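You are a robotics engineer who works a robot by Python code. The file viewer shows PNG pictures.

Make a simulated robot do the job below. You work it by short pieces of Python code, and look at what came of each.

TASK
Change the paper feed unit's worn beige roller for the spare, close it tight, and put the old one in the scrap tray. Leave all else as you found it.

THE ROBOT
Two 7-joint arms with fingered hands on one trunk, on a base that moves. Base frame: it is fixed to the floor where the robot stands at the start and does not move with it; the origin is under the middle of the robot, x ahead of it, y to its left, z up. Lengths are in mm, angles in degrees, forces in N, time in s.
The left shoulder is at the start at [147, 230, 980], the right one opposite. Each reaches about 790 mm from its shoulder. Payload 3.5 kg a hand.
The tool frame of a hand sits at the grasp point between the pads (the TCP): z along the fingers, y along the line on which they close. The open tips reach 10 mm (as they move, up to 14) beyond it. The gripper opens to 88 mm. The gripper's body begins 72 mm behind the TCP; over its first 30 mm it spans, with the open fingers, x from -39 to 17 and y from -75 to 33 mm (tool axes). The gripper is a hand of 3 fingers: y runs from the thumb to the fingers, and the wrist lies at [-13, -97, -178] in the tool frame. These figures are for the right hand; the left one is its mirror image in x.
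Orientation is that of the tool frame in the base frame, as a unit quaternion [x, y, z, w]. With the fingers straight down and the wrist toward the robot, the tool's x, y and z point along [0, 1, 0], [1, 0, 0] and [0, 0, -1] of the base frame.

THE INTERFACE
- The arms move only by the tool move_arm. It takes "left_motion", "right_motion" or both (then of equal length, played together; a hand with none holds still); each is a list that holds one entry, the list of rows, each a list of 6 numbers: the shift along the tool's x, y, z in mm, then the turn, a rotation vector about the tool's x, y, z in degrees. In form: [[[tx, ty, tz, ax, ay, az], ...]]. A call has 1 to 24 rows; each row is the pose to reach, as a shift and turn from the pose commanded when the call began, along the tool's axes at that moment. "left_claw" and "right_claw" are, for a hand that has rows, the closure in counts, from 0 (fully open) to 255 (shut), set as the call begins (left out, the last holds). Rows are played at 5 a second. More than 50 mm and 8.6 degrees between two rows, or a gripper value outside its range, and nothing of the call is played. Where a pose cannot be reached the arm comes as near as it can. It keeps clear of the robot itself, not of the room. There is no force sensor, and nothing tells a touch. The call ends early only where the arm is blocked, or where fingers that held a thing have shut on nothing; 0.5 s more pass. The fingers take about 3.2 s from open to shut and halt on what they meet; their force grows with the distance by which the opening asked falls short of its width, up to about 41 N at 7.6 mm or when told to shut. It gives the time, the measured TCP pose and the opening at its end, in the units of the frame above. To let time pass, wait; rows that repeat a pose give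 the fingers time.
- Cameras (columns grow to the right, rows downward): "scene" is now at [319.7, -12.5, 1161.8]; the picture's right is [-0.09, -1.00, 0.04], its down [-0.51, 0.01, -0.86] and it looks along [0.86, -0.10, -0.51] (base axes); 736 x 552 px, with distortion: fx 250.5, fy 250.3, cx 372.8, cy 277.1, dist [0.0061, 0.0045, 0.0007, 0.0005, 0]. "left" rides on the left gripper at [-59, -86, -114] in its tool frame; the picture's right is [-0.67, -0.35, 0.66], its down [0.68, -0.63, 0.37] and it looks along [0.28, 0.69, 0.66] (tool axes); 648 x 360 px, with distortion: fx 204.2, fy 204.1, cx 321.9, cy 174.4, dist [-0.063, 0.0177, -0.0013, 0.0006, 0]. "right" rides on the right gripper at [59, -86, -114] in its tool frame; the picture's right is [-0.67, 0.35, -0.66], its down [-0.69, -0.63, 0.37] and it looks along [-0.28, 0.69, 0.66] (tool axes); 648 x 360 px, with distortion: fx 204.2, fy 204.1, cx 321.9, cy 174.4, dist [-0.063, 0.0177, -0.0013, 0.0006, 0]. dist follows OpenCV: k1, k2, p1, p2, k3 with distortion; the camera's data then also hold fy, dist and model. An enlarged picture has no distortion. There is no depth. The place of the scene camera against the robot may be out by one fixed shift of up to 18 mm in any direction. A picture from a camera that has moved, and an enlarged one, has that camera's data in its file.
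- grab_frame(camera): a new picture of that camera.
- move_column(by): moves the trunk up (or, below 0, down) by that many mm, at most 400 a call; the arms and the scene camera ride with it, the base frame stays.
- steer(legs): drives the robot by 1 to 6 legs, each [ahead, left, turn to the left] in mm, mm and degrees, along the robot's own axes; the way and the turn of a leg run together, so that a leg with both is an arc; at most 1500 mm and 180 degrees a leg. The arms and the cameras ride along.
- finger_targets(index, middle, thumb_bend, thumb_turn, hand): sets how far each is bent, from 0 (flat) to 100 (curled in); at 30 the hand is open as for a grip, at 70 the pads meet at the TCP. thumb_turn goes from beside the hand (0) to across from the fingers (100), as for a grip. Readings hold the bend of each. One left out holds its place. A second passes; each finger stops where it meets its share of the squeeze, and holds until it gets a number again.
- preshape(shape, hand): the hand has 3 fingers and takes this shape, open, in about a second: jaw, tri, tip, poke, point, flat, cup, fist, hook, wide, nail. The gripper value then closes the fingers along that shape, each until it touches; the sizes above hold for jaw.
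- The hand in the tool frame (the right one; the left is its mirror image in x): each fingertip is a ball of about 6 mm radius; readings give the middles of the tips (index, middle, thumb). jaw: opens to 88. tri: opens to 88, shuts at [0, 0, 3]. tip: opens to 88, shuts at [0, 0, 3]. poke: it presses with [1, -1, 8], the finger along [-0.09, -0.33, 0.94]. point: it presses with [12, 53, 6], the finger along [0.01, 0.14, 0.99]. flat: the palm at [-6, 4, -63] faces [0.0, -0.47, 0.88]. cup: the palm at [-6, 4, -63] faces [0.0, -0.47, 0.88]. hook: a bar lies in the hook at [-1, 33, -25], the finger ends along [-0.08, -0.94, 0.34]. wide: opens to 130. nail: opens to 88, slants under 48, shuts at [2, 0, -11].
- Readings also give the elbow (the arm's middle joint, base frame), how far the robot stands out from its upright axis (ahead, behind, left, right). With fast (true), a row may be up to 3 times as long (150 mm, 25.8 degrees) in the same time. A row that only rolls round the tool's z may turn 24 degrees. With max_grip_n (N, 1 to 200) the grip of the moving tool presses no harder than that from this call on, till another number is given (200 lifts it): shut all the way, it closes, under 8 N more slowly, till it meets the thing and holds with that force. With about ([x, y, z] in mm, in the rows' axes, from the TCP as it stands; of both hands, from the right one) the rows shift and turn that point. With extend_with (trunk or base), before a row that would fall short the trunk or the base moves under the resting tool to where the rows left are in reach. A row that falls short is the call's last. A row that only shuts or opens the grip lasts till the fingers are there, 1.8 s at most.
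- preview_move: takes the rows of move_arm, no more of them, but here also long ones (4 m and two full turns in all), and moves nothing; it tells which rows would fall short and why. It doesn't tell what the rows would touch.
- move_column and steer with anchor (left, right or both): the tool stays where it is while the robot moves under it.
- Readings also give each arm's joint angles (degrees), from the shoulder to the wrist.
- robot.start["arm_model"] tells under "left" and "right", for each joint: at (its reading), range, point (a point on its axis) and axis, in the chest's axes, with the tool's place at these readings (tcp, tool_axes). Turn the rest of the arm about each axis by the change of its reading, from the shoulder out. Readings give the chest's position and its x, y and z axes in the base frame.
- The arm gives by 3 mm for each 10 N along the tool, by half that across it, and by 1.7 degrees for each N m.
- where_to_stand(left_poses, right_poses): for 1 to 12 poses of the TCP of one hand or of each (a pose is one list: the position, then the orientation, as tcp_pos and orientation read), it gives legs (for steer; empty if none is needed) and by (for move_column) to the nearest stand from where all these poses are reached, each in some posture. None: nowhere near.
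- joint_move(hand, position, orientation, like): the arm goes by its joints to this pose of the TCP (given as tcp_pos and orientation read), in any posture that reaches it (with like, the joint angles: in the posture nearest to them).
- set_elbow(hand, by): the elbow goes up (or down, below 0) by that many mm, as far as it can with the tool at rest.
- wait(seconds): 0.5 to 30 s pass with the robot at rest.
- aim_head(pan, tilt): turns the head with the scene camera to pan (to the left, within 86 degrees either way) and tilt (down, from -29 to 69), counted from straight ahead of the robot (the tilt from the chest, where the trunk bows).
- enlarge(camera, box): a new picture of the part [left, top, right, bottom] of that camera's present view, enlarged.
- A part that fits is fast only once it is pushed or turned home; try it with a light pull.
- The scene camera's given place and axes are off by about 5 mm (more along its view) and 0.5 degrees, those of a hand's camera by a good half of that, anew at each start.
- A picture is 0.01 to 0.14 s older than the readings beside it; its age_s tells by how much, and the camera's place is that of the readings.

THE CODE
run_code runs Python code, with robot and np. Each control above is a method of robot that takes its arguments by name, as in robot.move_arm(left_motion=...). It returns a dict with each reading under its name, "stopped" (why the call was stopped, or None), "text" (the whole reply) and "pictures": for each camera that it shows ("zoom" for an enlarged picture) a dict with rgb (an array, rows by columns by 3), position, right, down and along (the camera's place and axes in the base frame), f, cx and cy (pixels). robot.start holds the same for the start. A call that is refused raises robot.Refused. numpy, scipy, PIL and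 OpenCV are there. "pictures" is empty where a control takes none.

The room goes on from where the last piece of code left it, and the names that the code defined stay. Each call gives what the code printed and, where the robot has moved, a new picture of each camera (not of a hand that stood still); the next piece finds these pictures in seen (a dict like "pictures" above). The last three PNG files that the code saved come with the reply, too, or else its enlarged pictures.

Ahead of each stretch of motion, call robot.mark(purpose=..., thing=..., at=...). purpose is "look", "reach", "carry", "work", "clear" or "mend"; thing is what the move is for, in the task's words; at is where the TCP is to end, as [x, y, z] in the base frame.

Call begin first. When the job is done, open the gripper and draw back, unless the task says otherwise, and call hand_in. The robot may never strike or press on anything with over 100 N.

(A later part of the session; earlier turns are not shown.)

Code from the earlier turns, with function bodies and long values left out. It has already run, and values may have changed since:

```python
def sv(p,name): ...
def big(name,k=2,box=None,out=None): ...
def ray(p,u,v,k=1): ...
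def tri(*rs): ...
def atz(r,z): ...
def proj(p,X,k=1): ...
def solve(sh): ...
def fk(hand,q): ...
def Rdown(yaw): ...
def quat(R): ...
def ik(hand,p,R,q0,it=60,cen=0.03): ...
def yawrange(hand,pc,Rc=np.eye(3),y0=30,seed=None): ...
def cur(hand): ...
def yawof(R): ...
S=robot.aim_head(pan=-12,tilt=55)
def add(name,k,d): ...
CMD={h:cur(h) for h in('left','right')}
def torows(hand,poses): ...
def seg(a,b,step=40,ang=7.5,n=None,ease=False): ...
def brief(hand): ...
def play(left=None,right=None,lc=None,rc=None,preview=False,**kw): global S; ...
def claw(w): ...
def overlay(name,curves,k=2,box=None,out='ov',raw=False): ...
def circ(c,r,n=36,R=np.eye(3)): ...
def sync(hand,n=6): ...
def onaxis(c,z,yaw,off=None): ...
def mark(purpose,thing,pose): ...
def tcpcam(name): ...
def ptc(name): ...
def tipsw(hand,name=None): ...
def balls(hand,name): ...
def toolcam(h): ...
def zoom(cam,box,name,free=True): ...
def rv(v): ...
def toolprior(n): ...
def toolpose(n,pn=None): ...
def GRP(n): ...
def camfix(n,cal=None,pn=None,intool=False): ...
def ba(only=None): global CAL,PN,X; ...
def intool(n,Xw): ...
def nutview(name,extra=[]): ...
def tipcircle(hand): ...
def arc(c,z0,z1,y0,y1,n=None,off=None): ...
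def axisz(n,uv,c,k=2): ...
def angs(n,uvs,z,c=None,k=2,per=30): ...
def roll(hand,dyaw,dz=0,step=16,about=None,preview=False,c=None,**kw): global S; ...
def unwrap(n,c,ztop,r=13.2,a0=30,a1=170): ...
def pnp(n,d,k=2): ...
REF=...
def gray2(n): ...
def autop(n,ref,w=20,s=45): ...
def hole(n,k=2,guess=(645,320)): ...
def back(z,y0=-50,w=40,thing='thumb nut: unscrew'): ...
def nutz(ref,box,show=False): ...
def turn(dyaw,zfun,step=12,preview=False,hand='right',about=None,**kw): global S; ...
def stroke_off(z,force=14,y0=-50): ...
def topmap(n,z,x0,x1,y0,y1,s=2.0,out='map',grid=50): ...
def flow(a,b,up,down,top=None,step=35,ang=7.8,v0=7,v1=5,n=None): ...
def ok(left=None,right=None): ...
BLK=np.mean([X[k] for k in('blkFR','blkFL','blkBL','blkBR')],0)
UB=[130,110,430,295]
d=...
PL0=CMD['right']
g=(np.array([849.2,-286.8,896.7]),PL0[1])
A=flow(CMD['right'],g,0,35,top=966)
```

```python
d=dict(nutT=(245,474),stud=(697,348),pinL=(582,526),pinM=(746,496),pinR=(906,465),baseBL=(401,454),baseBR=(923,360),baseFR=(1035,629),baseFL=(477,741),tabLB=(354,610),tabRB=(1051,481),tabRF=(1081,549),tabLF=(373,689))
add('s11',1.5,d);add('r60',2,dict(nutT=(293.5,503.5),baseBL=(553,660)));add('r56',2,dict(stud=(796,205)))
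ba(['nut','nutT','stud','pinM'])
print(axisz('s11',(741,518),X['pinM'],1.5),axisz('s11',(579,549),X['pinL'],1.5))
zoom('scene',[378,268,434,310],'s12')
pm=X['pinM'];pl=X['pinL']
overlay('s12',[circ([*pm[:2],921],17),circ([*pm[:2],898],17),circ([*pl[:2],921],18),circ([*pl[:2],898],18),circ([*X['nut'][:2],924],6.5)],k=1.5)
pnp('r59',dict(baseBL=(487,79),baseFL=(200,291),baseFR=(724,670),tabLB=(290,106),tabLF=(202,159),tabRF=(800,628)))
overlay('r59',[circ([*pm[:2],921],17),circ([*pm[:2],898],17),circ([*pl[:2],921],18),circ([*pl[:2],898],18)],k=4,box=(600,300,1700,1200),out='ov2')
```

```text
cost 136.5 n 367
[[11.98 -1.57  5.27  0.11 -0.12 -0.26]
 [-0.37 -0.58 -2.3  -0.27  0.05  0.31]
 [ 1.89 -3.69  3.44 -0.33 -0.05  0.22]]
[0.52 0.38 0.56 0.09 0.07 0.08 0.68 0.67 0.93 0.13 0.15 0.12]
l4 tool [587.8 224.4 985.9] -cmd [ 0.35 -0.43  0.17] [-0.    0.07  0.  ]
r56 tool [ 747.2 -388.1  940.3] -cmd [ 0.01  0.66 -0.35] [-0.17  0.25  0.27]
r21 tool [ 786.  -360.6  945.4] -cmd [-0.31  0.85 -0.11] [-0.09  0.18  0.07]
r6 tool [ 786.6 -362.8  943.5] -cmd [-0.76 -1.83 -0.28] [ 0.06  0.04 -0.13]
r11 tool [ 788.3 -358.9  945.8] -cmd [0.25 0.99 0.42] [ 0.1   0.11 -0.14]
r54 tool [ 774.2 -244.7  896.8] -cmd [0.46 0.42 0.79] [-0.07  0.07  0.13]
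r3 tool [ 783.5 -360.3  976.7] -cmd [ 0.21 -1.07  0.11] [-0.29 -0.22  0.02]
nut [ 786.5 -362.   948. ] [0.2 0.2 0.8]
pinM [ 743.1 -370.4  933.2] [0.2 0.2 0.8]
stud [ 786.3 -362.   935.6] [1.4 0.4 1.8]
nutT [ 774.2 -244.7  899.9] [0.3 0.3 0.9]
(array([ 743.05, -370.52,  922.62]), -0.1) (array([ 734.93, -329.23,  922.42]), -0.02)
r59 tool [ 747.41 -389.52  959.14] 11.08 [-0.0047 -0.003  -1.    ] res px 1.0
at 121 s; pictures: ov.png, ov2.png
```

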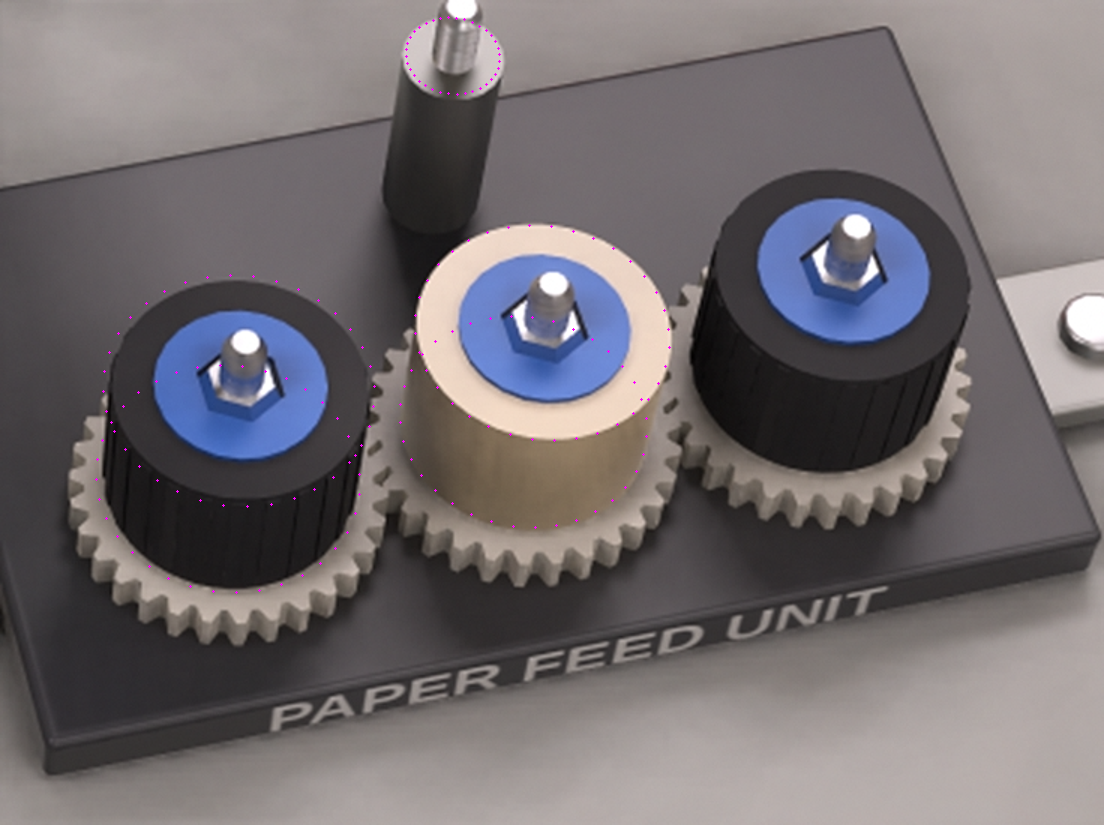

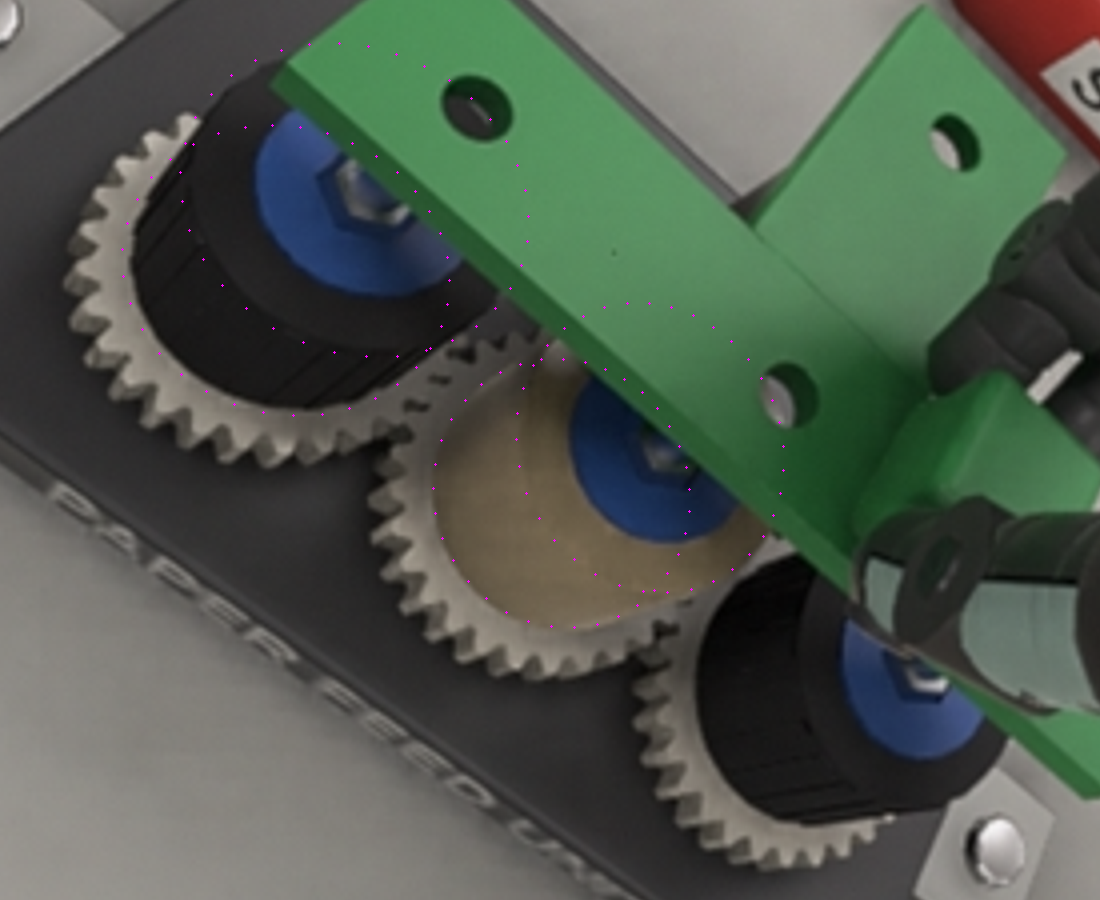

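```python
mark('clear','green retaining plate',CMD['right'])
play(right=[CMD['right']],rc=claw(33))
zoom('right',UB,'r62');big('r62')
PM=X['pinM'].copy()
g=onaxis(PM,917,-19.5,[-0.3,0,0])
A=flow(CMD['right'],g,45,40,top=980)
print(np.array([a[0] for a in A]).round(0))
if S['right_grip_width']>26 and ok(right=A):
    mark('reach','worn beige roller',g);play(right=A,rc=claw(42))
    zoom('right',UB,'r63');big('r63')
    zoom('scene',[355,245,450,316],'s13');big('s13',1.5)
```

```text
right t 122.6 stop None pos [ 849.3 -287.2  895.6] yaw 11.1 z [-0.001 -0.002 -1.   ] cmd [ 849.2 -286.8  896.7] 11.1 w 30.5 
  tips [[5.8, 22.0, 4.1], [-9.3, 23.9, 3.7], [0.0, -22.6, 2.8]] bend [55.0, 54.0, 55.0, 100.0] 
  q [51.5, 35.9, -69.4, 84.3, 45.3, -69.9, 90.0] elbow [629.1, -564.7, 1156.2] chest [283.6, -261.5, 1299.4]
[[ 849. -287.  906.]
 [ 849. -287.  923.]
 [ 848. -288.  949.]
 [ 828. -303.  966.]
 [ 803. -323.  972.]
 [ 777. -344.  972.]
 [ 752. -363.  967.]
 [ 743. -370.  951.]
 [ 743. -370.  933.]
 [ 743. -370.  923.]
 [ 743. -370.  917.]]
11 ['every row is in reach']
right t 125.2 stop None pos [ 743.3 -370.4  917.3] yaw -19.5 z [ 0.  0. -1.] cmd [ 743.2 -370.1  917. ] -19.5 w 40.1 
  tips [[5.2, 27.2, 3.8], [-9.0, 26.1, 4.5], [-0.2, -27.0, 2.5]] bend [51.0, 51.0, 52.0, 100.0] 
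  q [40.9, 45.8, -67.6, 114.0, 54.7, -113.9, 141.2] elbow [588.3, -627.1, 1144.0] chest [282.3, -261.3, 1299.0]
at 125 s; pictures: scene, right, r62.png, r63.png, s13.png
```

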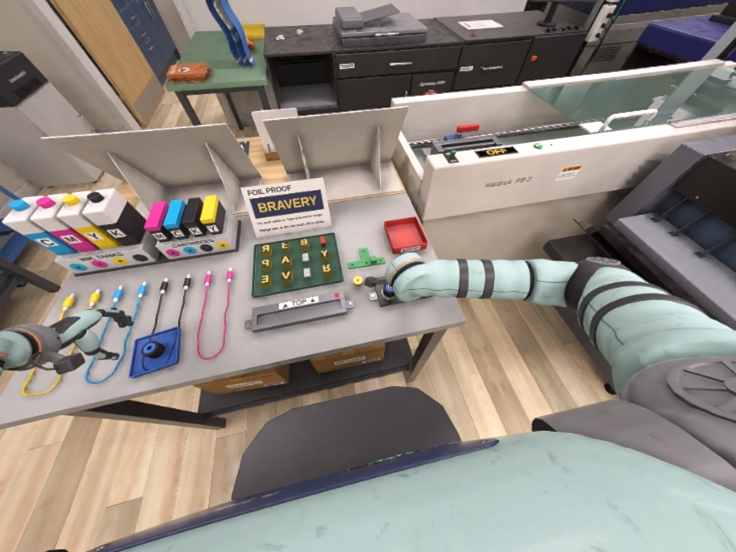

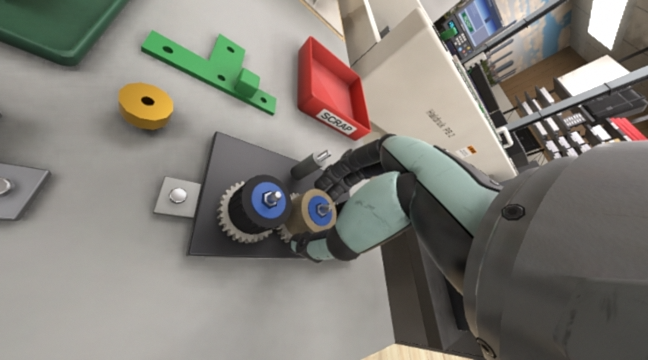

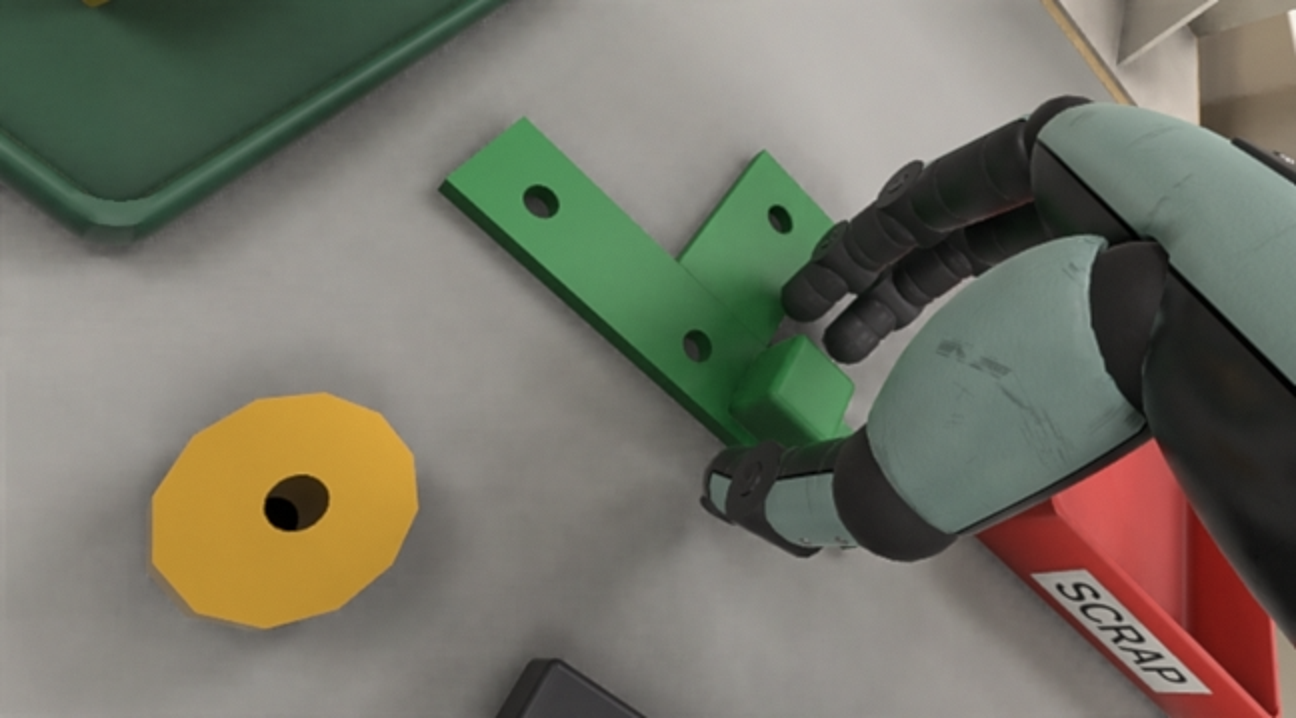

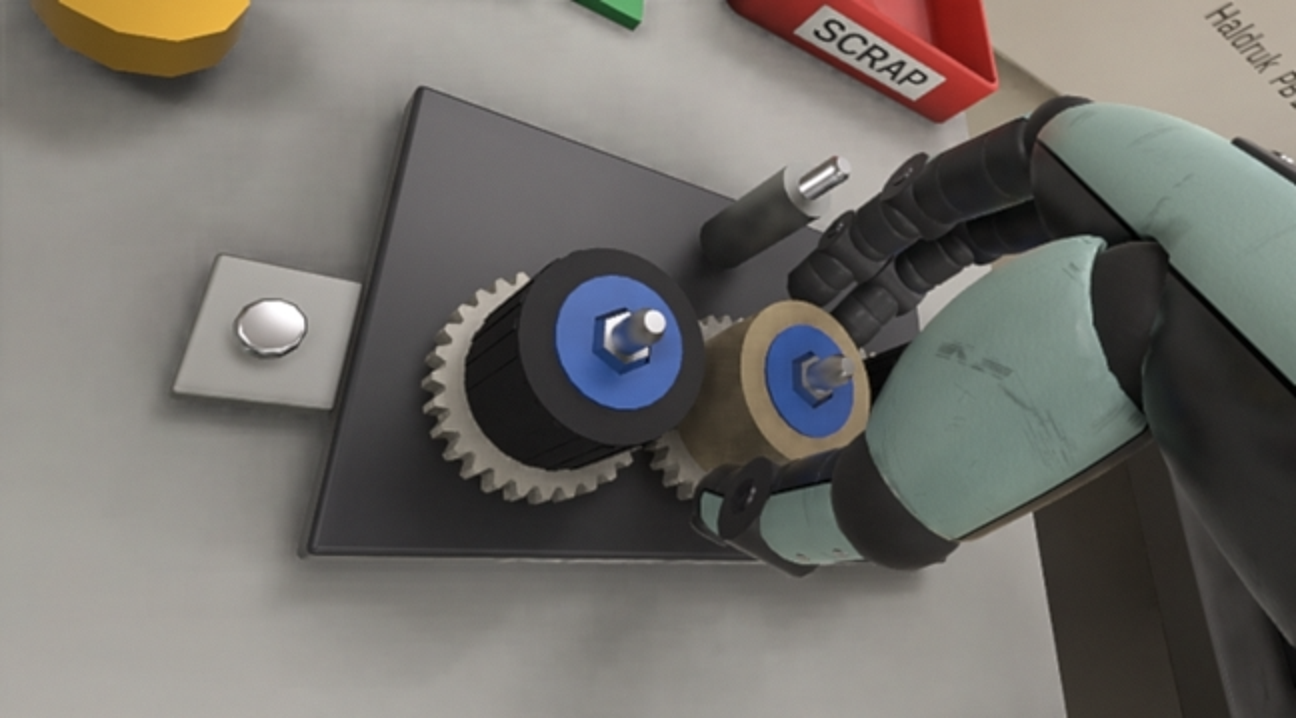

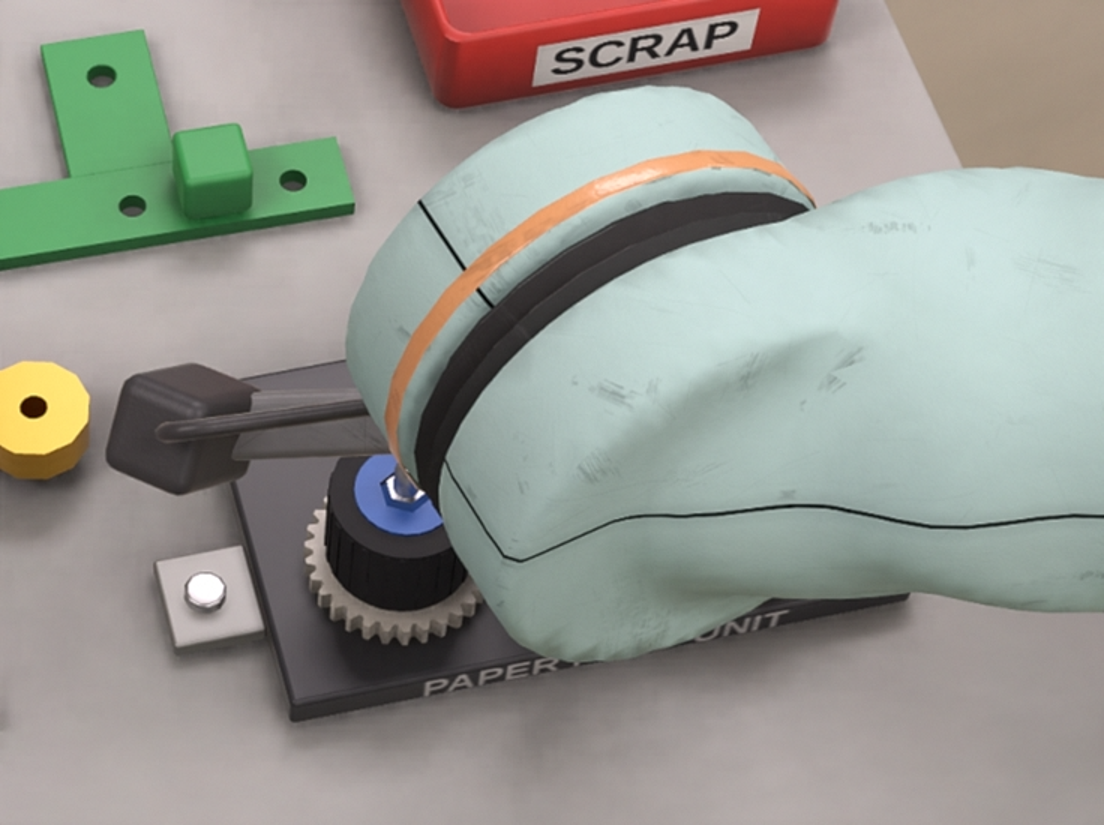

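```python
d=dict(pinL=(654,321),pinM=(847,367),stud=(843,166),baseBL=(423,88),baseFL=(309,553),tabLB=(220,254),tabLF=(173,392))
REF['r63']=d;add('r63',2,d);pnp('r63',d);print(intool('r63',np.r_[PM[:2],917]))
zoom('right',[240,170,348,230],'r64');big('r64')
zoom('right',[130,20,300,120],'r65')
mark('reach','worn beige roller',CMD['right'])
play(right=[CMD['right']]*4,rc=255,max_grip_n=16)
G0=CMD['right']
if 22<S['right_grip_width']<36:
    g=(G0[0]+[0,0,14],G0[1]);mark('work','worn beige roller: pull off its shaft',g)
    play(right=[(G0[0]+[0,0,z],G0[1]) for z in(2,5,9)])
    zoom('right',UB,'r66',free=False);big('r66')
```

```text
r63 tool [ 743.57 -369.64  917.11] -19.51 [ 0.0001  0.0004 -1.    ] res px 1.4
[-0.9  -0.2   0.11]
right t 126.7 stop None pos [ 743.6 -370.1  917.4] yaw -19.5 z [ 0.  0. -1.] cmd [ 743.2 -370.1  917. ] -19.5 w 25.0 
  tips [[6.0, 18.1, 3.1], [-9.0, 18.2, 2.7], [-0.6, -21.1, 1.9]] bend [59.0, 59.0, 56.0, 100.0] 
  q [40.9, 45.8, -67.6, 114.1, 54.7, -113.8, 141.2] elbow [588.3, -627.1, 1144.0] chest [282.7, -261.2, 1299.0]
right t 127.6 stop None pos [ 744.1 -369.7  926.9] yaw -19.5 z [ 0.003 -0.    -1.   ] cmd [ 743.2 -370.1  926. ] -19.5 w 25.0 
  tips [[6.0, 18.1, 3.1], [-9.0, 18.2, 2.7], [0.1, -20.4, 2.5]] bend [59.0, 59.0, 56.0, 100.0] 
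  q [41.1, 46.2, -66.8, 115.3, 56.2, -115.5, 141.7] elbow [590.1, -629.7, 1144.8] chest [282.7, -260.8, 1299.0]
at 128 s; pictures: scene, right, r64.png, r66.png
```

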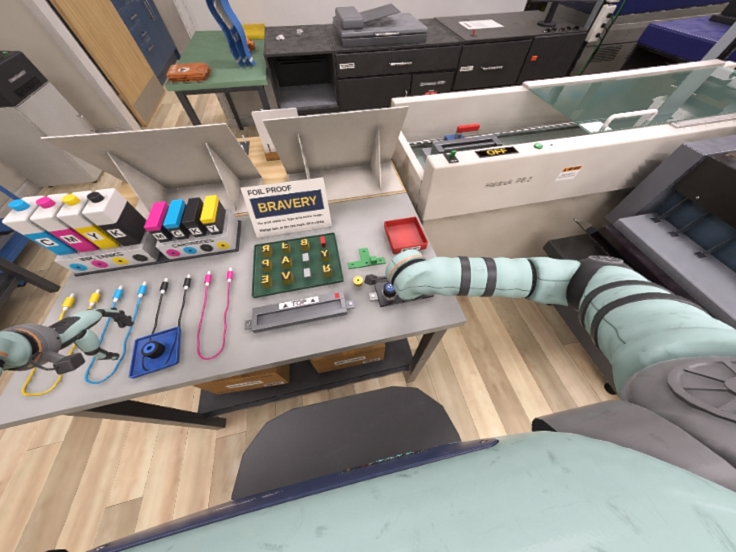

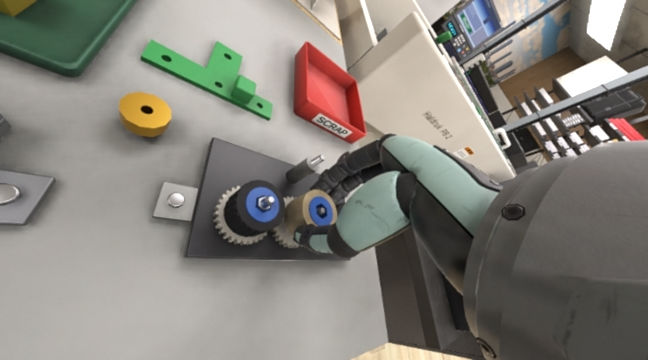

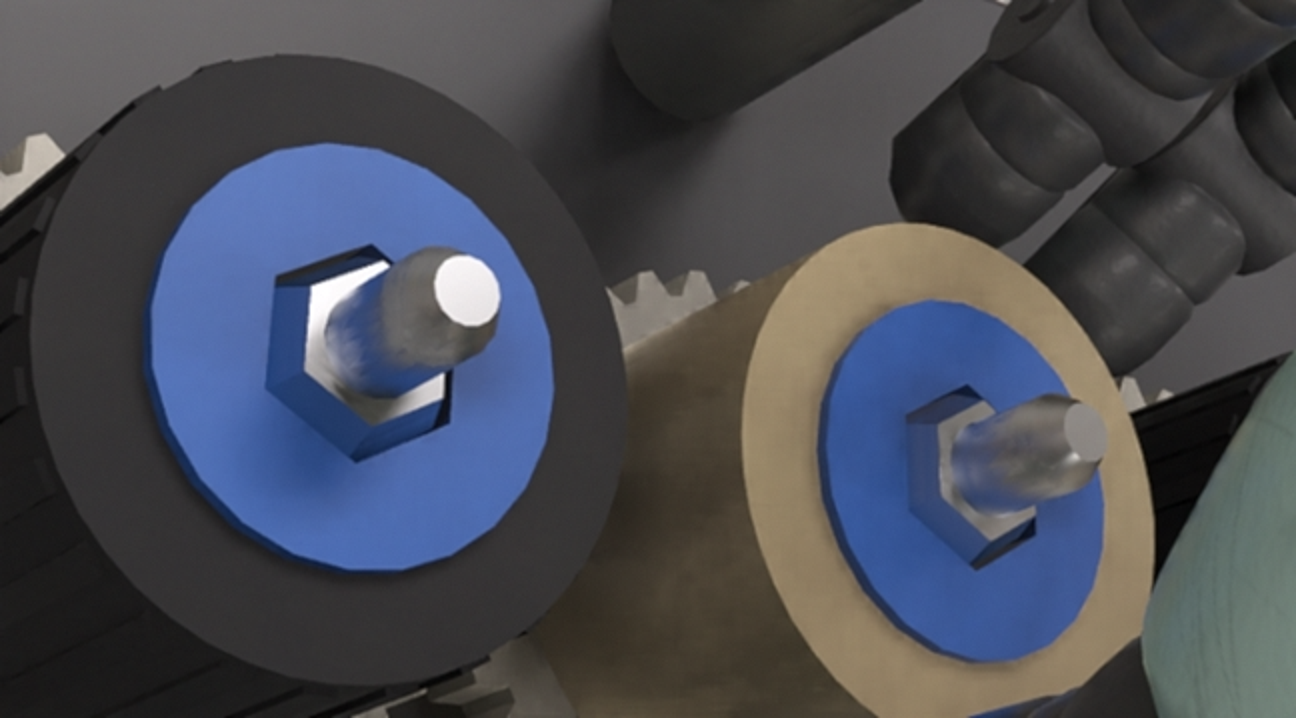

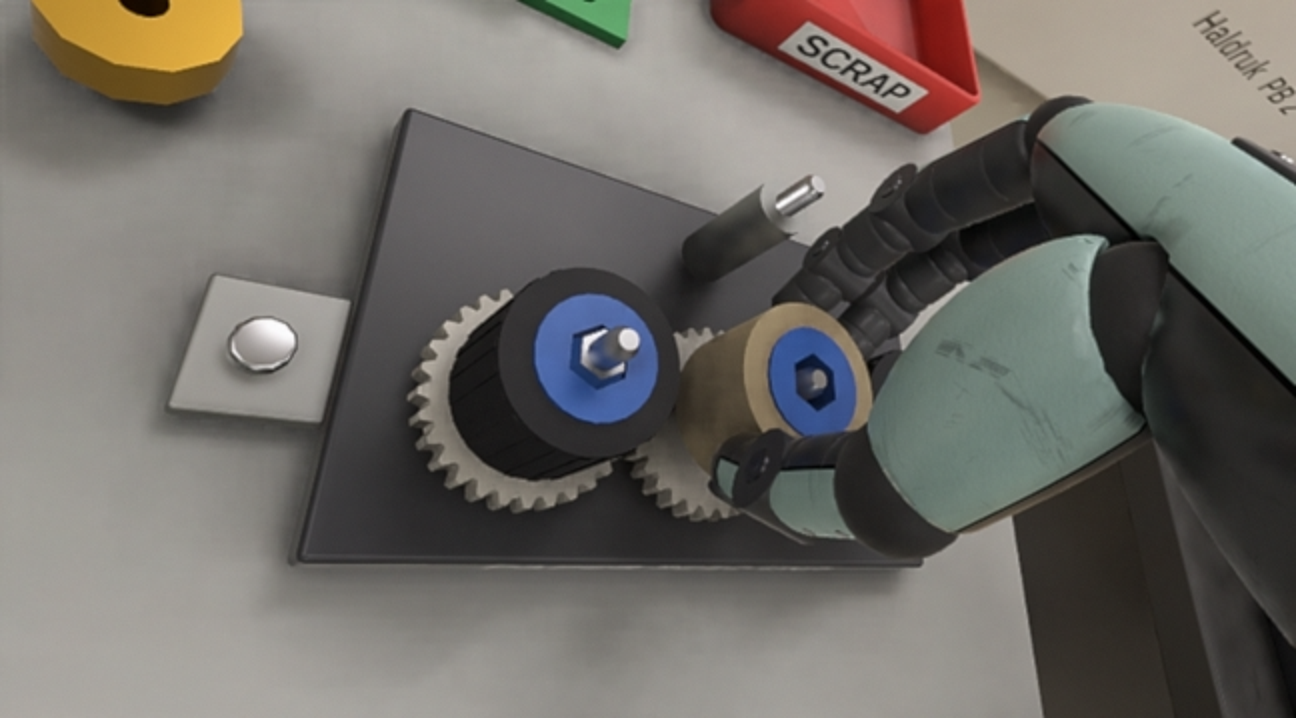

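```python
print(X['trFR'],X['trBL'],X['trBR'],tri(ray(camfix('s0'),228,131),ray(camfix('r1'),1008,110,2)))
g=(np.array([936,-394,903.]),Rdown(0))
p0,R0=CMD['right']
A=[(p0+[0,0,z],R0) for z in(5,12,21,31)]
A+=flow(A[-1],g,8,45,top=980,v0=12)
print(np.array([a[0] for a in A]).round(0))
if ok(right=A):
    mark('carry','worn beige roller to the scrap tray',g);play(right=A)
    zoom('right',UB,'r67',free=False);big('r67')
    zoom('scene',[378,268,434,310],'s14');big('s14',1.5)
    zoom('left',[325,195,433,255],'l6');big('l6')
```

```text
[ 899.8405214  -455.54141068  909.21390461] [ 992.7057056  -329.4373394   909.44769369] [1017.25892431 -435.11106088  907.36569121] (array([1009.9, -432.4,  884. ]), [0.3, 0.3])
[[ 743. -370.  931.]
 [ 743. -370.  938.]
 [ 743. -370.  947.]
 [ 743. -370.  957.]
 [ 750. -371.  969.]
 [ 779. -375.  974.]
 [ 814. -379.  975.]
 [ 848. -383.  974.]
 [ 883. -387.  970.]
 [ 917. -392.  963.]
 [ 936. -394.  941.]
 [ 936. -394.  920.]
 [ 936. -394.  909.]
 [ 936. -394.  903.]]
14 ['every row is in reach']
right t 130.8 stop None pos [ 935.3 -394.6  905.4] yaw -0.2 z [ 0.001 -0.004 -1.   ] cmd [ 936. -394.  903.] 0.0 w 24.8 
  tips [[4.1, 18.2, 3.2], [-8.4, 18.1, 2.8], [0.1, -20.4, 2.5]] bend [59.0, 59.0, 57.0, 100.0] 
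  q [52.2, 40.7, -63.6, 68.7, 50.6, -60.8, 79.2] elbow [629.5, -584.9, 1171.1] chest [282.2, -262.5, 1299.1]
at 131 s; pictures: scene, right, r67.png, s14.png, l6.png
```

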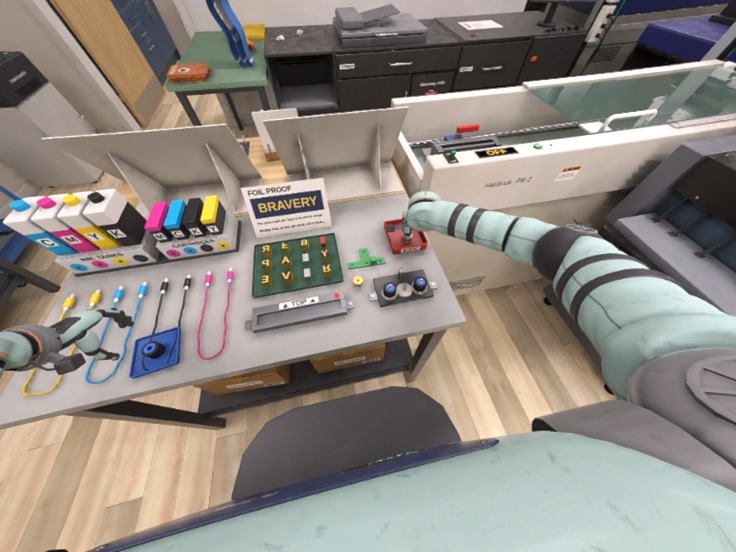

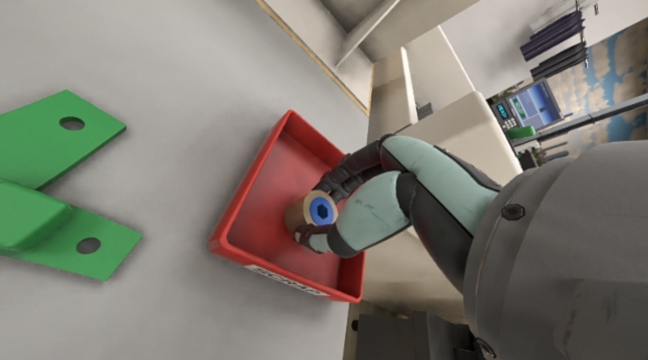

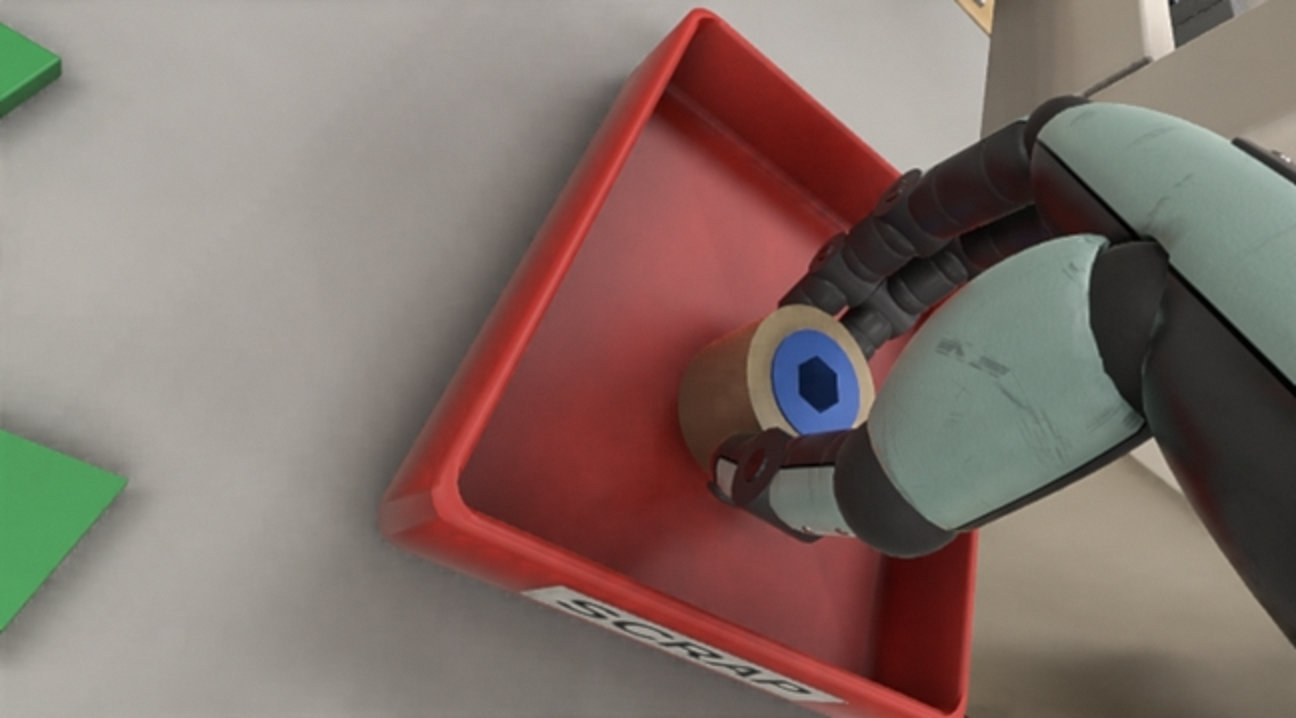

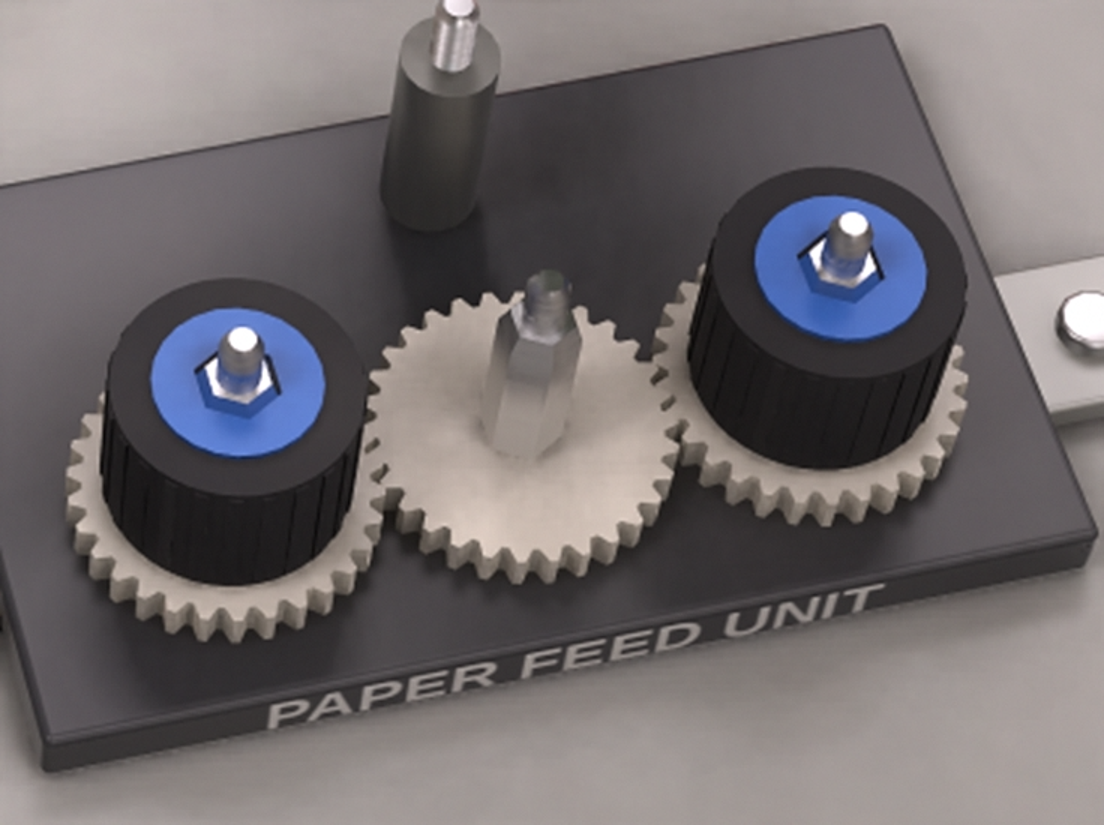

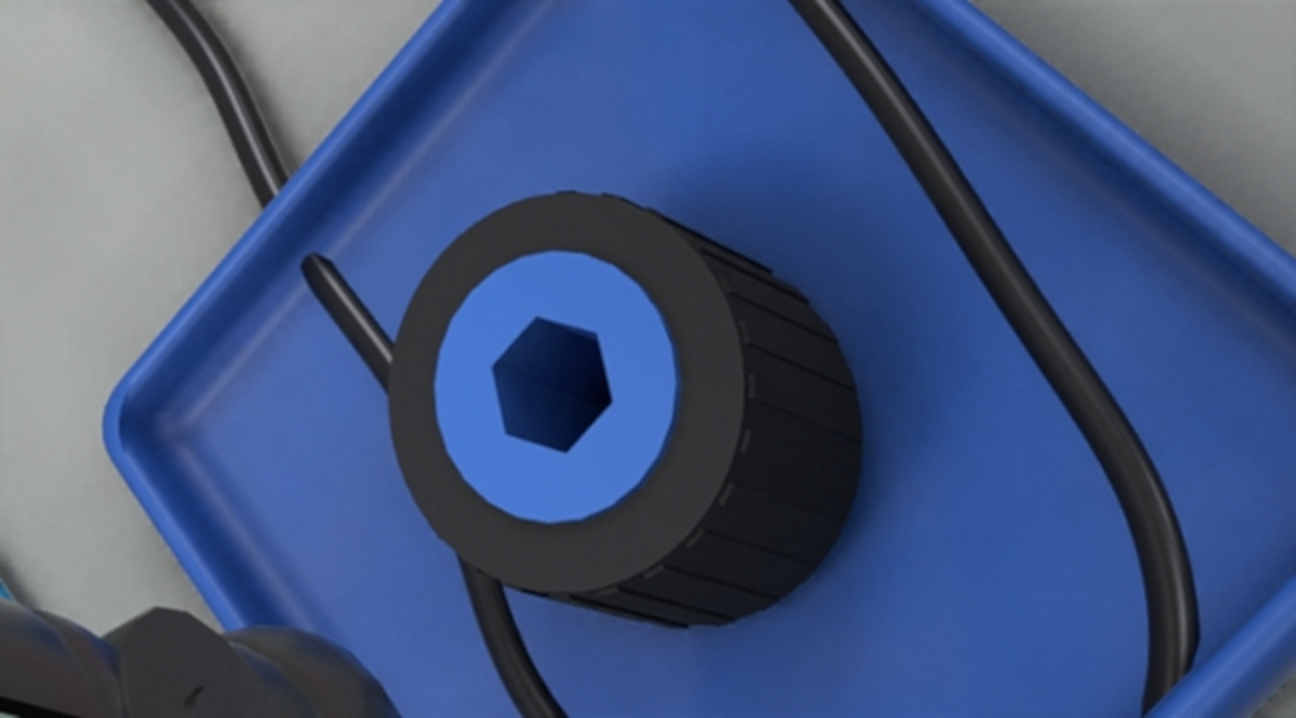

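```python
print('L bore',angs('r64',[(275,275),(372,244),(451,424),(357,461),(266,388)],922.6,(358,352),per=60))
print('L shaft',angs('r64',[(311,286),(304,360),(372,425),(444,398)],924,tuple(proj(camfix('r64'),np.r_[X['pinL'][:2],924],2)),per=60))
print('M bore',angs('r64',[(906,417),(968,385),(1036,535),(976,569),(911,509)],922.6,(971.5,476.5),per=60))
print('M shaft',angs('r64',[(937,423),(941,494),(987,540),(1035,515)],924,tuple(proj(camfix('r64'),np.r_[X['pinM'][:2],924],2)),per=60))
hexs=[(537,316),(597,334),(612,401),(566,452),(505,434),(492,367)]
print('spare',angs('l6',hexs,910,per=60))
print('spare hub',angs('l6',[(435,388),(556,251),(678,385),(553,522)],910,per=60))
print('hub L',angs('r64',[(152,355),(335,143),(553,385),(375,569)],922.6,(358,352),per=60))
add('l6',2,dict(spare=(551.5,384)))
zoom('scene',[120,325,190,378],'s15');big('s15',1.5)
def hexp(c,z,r,a): return np.array([[c[0]+r*np.cos(np.radians(a+60*i)),c[1]+r*np.sin(np.radians(a+60*i)),z] for i in range(6)])
add('s14',1.5,dict(pinL=(242,336),pinR=(853,222),baseBR=(886,24),baseFR=(1098,532),baseFL=(45,741)))
```

```text
L bore (array([ 8.2,  7.9, 13.9, 15. , 11.7]), array([5.89, 6.15, 6.34, 5.81, 5.65]), array([ 734.84, -329.15,  922.6 ]))
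L shaft (array([ 8.2,  5.1, 15.1, 14.3]), array([4.35, 4.04, 4.36, 4.82]), array([ 734.93, -329.21,  924.  ]))
M bore (array([11.5, 10.6, 11.5, 11.4, 10.7]), array([5.98, 6.02, 6.03, 5.86, 5.79]), array([ 743.14, -370.59,  922.6 ]))
M shaft (array([ 7.7, 10.6, 10.8, 13.2]), array([4.44, 4.14, 4.38, 4.67]), array([ 743.08, -370.42,  924.  ]))
spare (array([48.2, 48. , 49.5, 49. , 48.6, 49.6]), array([6.05, 6.  , 5.96, 5.95, 6.1 , 6.  ]), array([594.45, 227.  , 910.  ]))
spare hub (array([ 4.9, 33.9,  3.6, 35. ]), array([11.76, 11.66, 11.52, 11.41]), array([594.24, 226.85, 910.  ]))
hub L (array([53.1, 22.3, 43.2, 20.3]), array([11.15, 11.61, 11.79, 11.34]), array([ 734.84, -329.15,  922.6 ]))
at 131 s; pictures: s15.png
```

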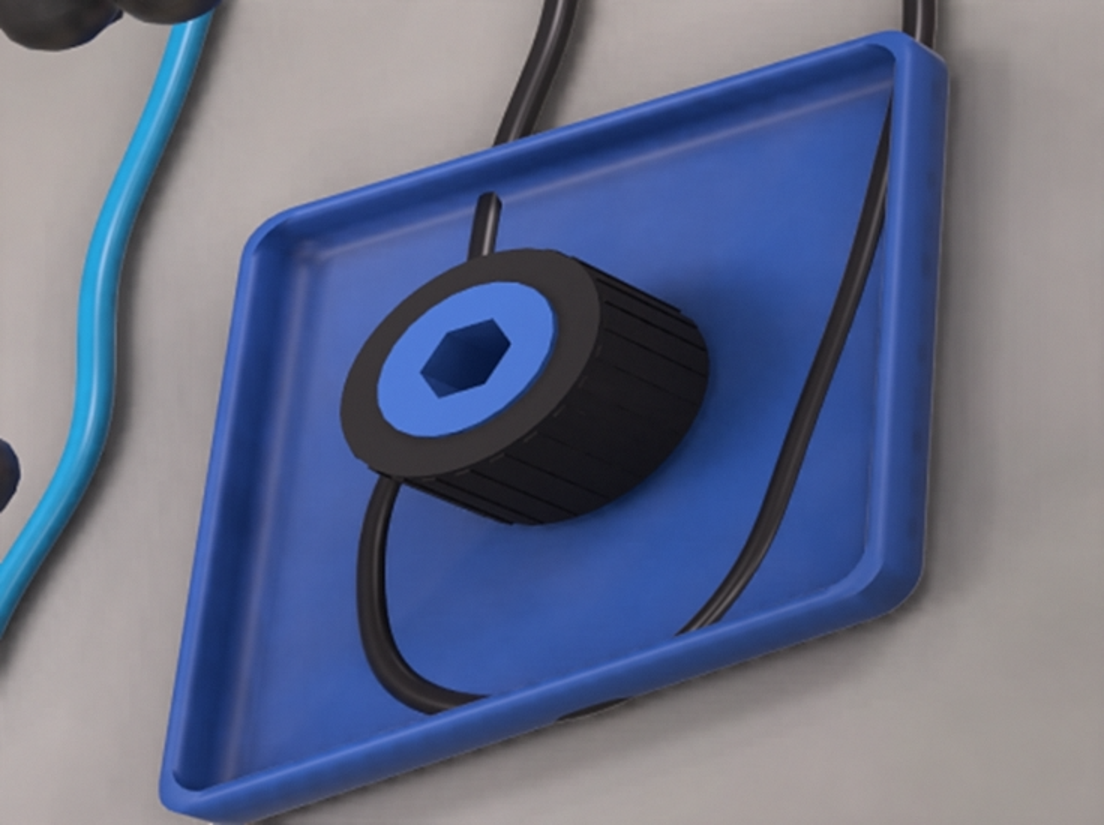

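```python
add('s15',1.5,dict(spare=(466,358.5)))
ba(['spare','pinM']);sync('left');sync('right')
print(angs('l6',hexs,X['spare'][2],per=60))
SP=X['spare'].copy()
mark('clear','worn beige roller',CMD['right'])
play(right=[CMD['right']],rc=claw(46))
gl=onaxis(SP,SP[2]-5.6,11.3,[0.5,0,0])
Lp=flow(CMD['left'],gl,0,40,top=965,v0=8,n=8)
gr=(np.array([920,-440,1000.]),Rdown(5))
Rp=flow(CMD['right'],gr,25,0,top=985,n=8)
print(np.array([a[0] for a in Lp]).round(0),np.array([a[0] for a in Rp]).round(0))
if S['right_grip_width']>38 and ok(Lp,Rp):
    mark('reach','spare roller',gl);play(Lp,Rp,lc=claw(46))
    LB=[270,180,378,240];LW=[218,110,518,295]
    zoom('left',[250,165,410,265],'l7');big('l7')
    zoom('scene',[355,200,460,279],'s16');big('s16',1.2)
```

```text
cost 143.4 n 395
[[12.4  -1.97  4.91  0.08 -0.15 -0.22]
 [-0.29 -0.75 -2.5  -0.31  0.05  0.33]
 [ 2.09 -3.76  2.98 -0.33 -0.09  0.22]]
[0.51 0.37 0.56 0.08 0.07 0.07 0.68 0.67 0.88 0.13 0.15 0.12]
l6 tool [587.7 224.3 986. ] -cmd [ 0.21 -0.52  0.31] [0.05 0.02 0.09]
l4 tool [587.6 224.5 985.9] -cmd [ 0.16 -0.26  0.16] [0.   0.08 0.01]
r56 tool [ 747.2 -388.2  940.3] -cmd [-0.02  0.56 -0.34] [-0.17  0.26  0.26]
r63 tool [ 743.5 -369.8  917.1] -cmd [0.31 0.38 0.14] [ 0.02 -0.   -0.03]
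r21 tool [ 785.9 -360.7  945.4] -cmd [-0.33  0.74 -0.09] [-0.09  0.18  0.08]
r6 tool [ 786.6 -363.   943.5] -cmd [-0.79 -1.96 -0.28] [ 0.06  0.04 -0.13]
r11 tool [ 788.3 -359.1  945.8] -cmd [0.22 0.87 0.43] [ 0.1   0.11 -0.14]
r54 tool [ 774.3 -244.6  896.8] -cmd [0.54 0.45 0.78] [-0.07  0.07  0.13]
r3 tool [ 783.5 -360.4  976.7] -cmd [ 0.16 -1.21  0.12] [-0.29 -0.22  0.02]
pinM [ 743.  -370.5  933.4] [0.2 0.2 0.8]
spare [594.1 226.1 910.6] [0.9 1.  1.6]
left cmd [587.5 224.8 985.7] 10.14 [ 0.0004 -0.0007 -1.    ] was [587.5 224.8 985.7] rms 0.44
right cmd [ 936.3 -393.6  903.8] -0.01 [-0.0007  0.0001 -1.    ] was [ 936. -394.  903.] rms 0.32
(array([48.2, 48.1, 49.5, 49.1, 48.6, 49.6]), array([6.04, 5.99, 5.95, 5.94, 6.09, 5.98]), array([594.18, 226.21, 910.62]))
right t 132.1 stop None pos [ 935.6 -394.3  901.9] yaw -0.2 z [ 0.001 -0.004 -1.   ] cmd [ 936.3 -393.6  903.8] -0.0 w 45.3 
  tips [[4.5, 28.1, 4.0], [-9.1, 29.0, 3.4], [-0.2, -30.8, 2.8]] bend [49.0, 49.0, 49.0, 100.0] 
  q [52.0, 40.6, -63.7, 68.6, 50.3, -60.6, 79.2] elbow [627.7, -585.1, 1170.7] chest [282.6, -262.7, 1299.7]
[[589. 225. 979.]
 [592. 225. 970.]
 [594. 226. 955.]
 [594. 226. 936.]
 [594. 226. 923.]
 [594. 226. 915.]
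 [594. 226. 909.]
 [594. 226. 905.]] [[ 936. -394.  912.]
 [ 936. -394.  924.]
 [ 936. -394.  945.]
 [ 934. -401.  973.]
 [ 928. -416.  989.]
 [ 924. -428.  996.]
 [ 922. -435.  998.]
 [ 920. -440. 1000.]]
8 ['every row is in reach']
left t 134.1 stop None pos [594.5 224.4 904.7] yaw 11.2 z [-0.007 -0.005 -1.   ] cmd [594.2 225.6 905. ] 11.3 w 45.2 
  tips [[-4.6, 29.2, 3.1], [8.9, 28.3, 3.1], [-0.1, -29.6, 2.1]] bend [50.0, 49.0, 50.0, 100.0] 
  q [48.6, 89.5, -96.6, 110.5, 13.8, -29.0, 105.8] elbow [328.2, 283.4, 1309.0] chest [283.3, -261.3, 1299.2]
right t 134.1 stop None pos [ 920.  -439.5  998.4] yaw 4.9 z [ 0.001 -0.001 -1.   ] cmd [ 920. -440. 1000.] 5.0 w 45.3 
  tips [[4.5, 28.1, 4.0], [-9.1, 29.0, 3.4], [-0.2, -30.8, 2.8]] bend [49.0, 49.0, 49.0, 100.0] 
  q [54.0, 57.9, -60.2, 87.9, 63.9, -66.7, 73.8] elbow [615.9, -655.2, 1229.6] chest [283.3, -261.3, 1299.2]
at 134 s; pictures: scene, right, left, l7.png, s16.png
```

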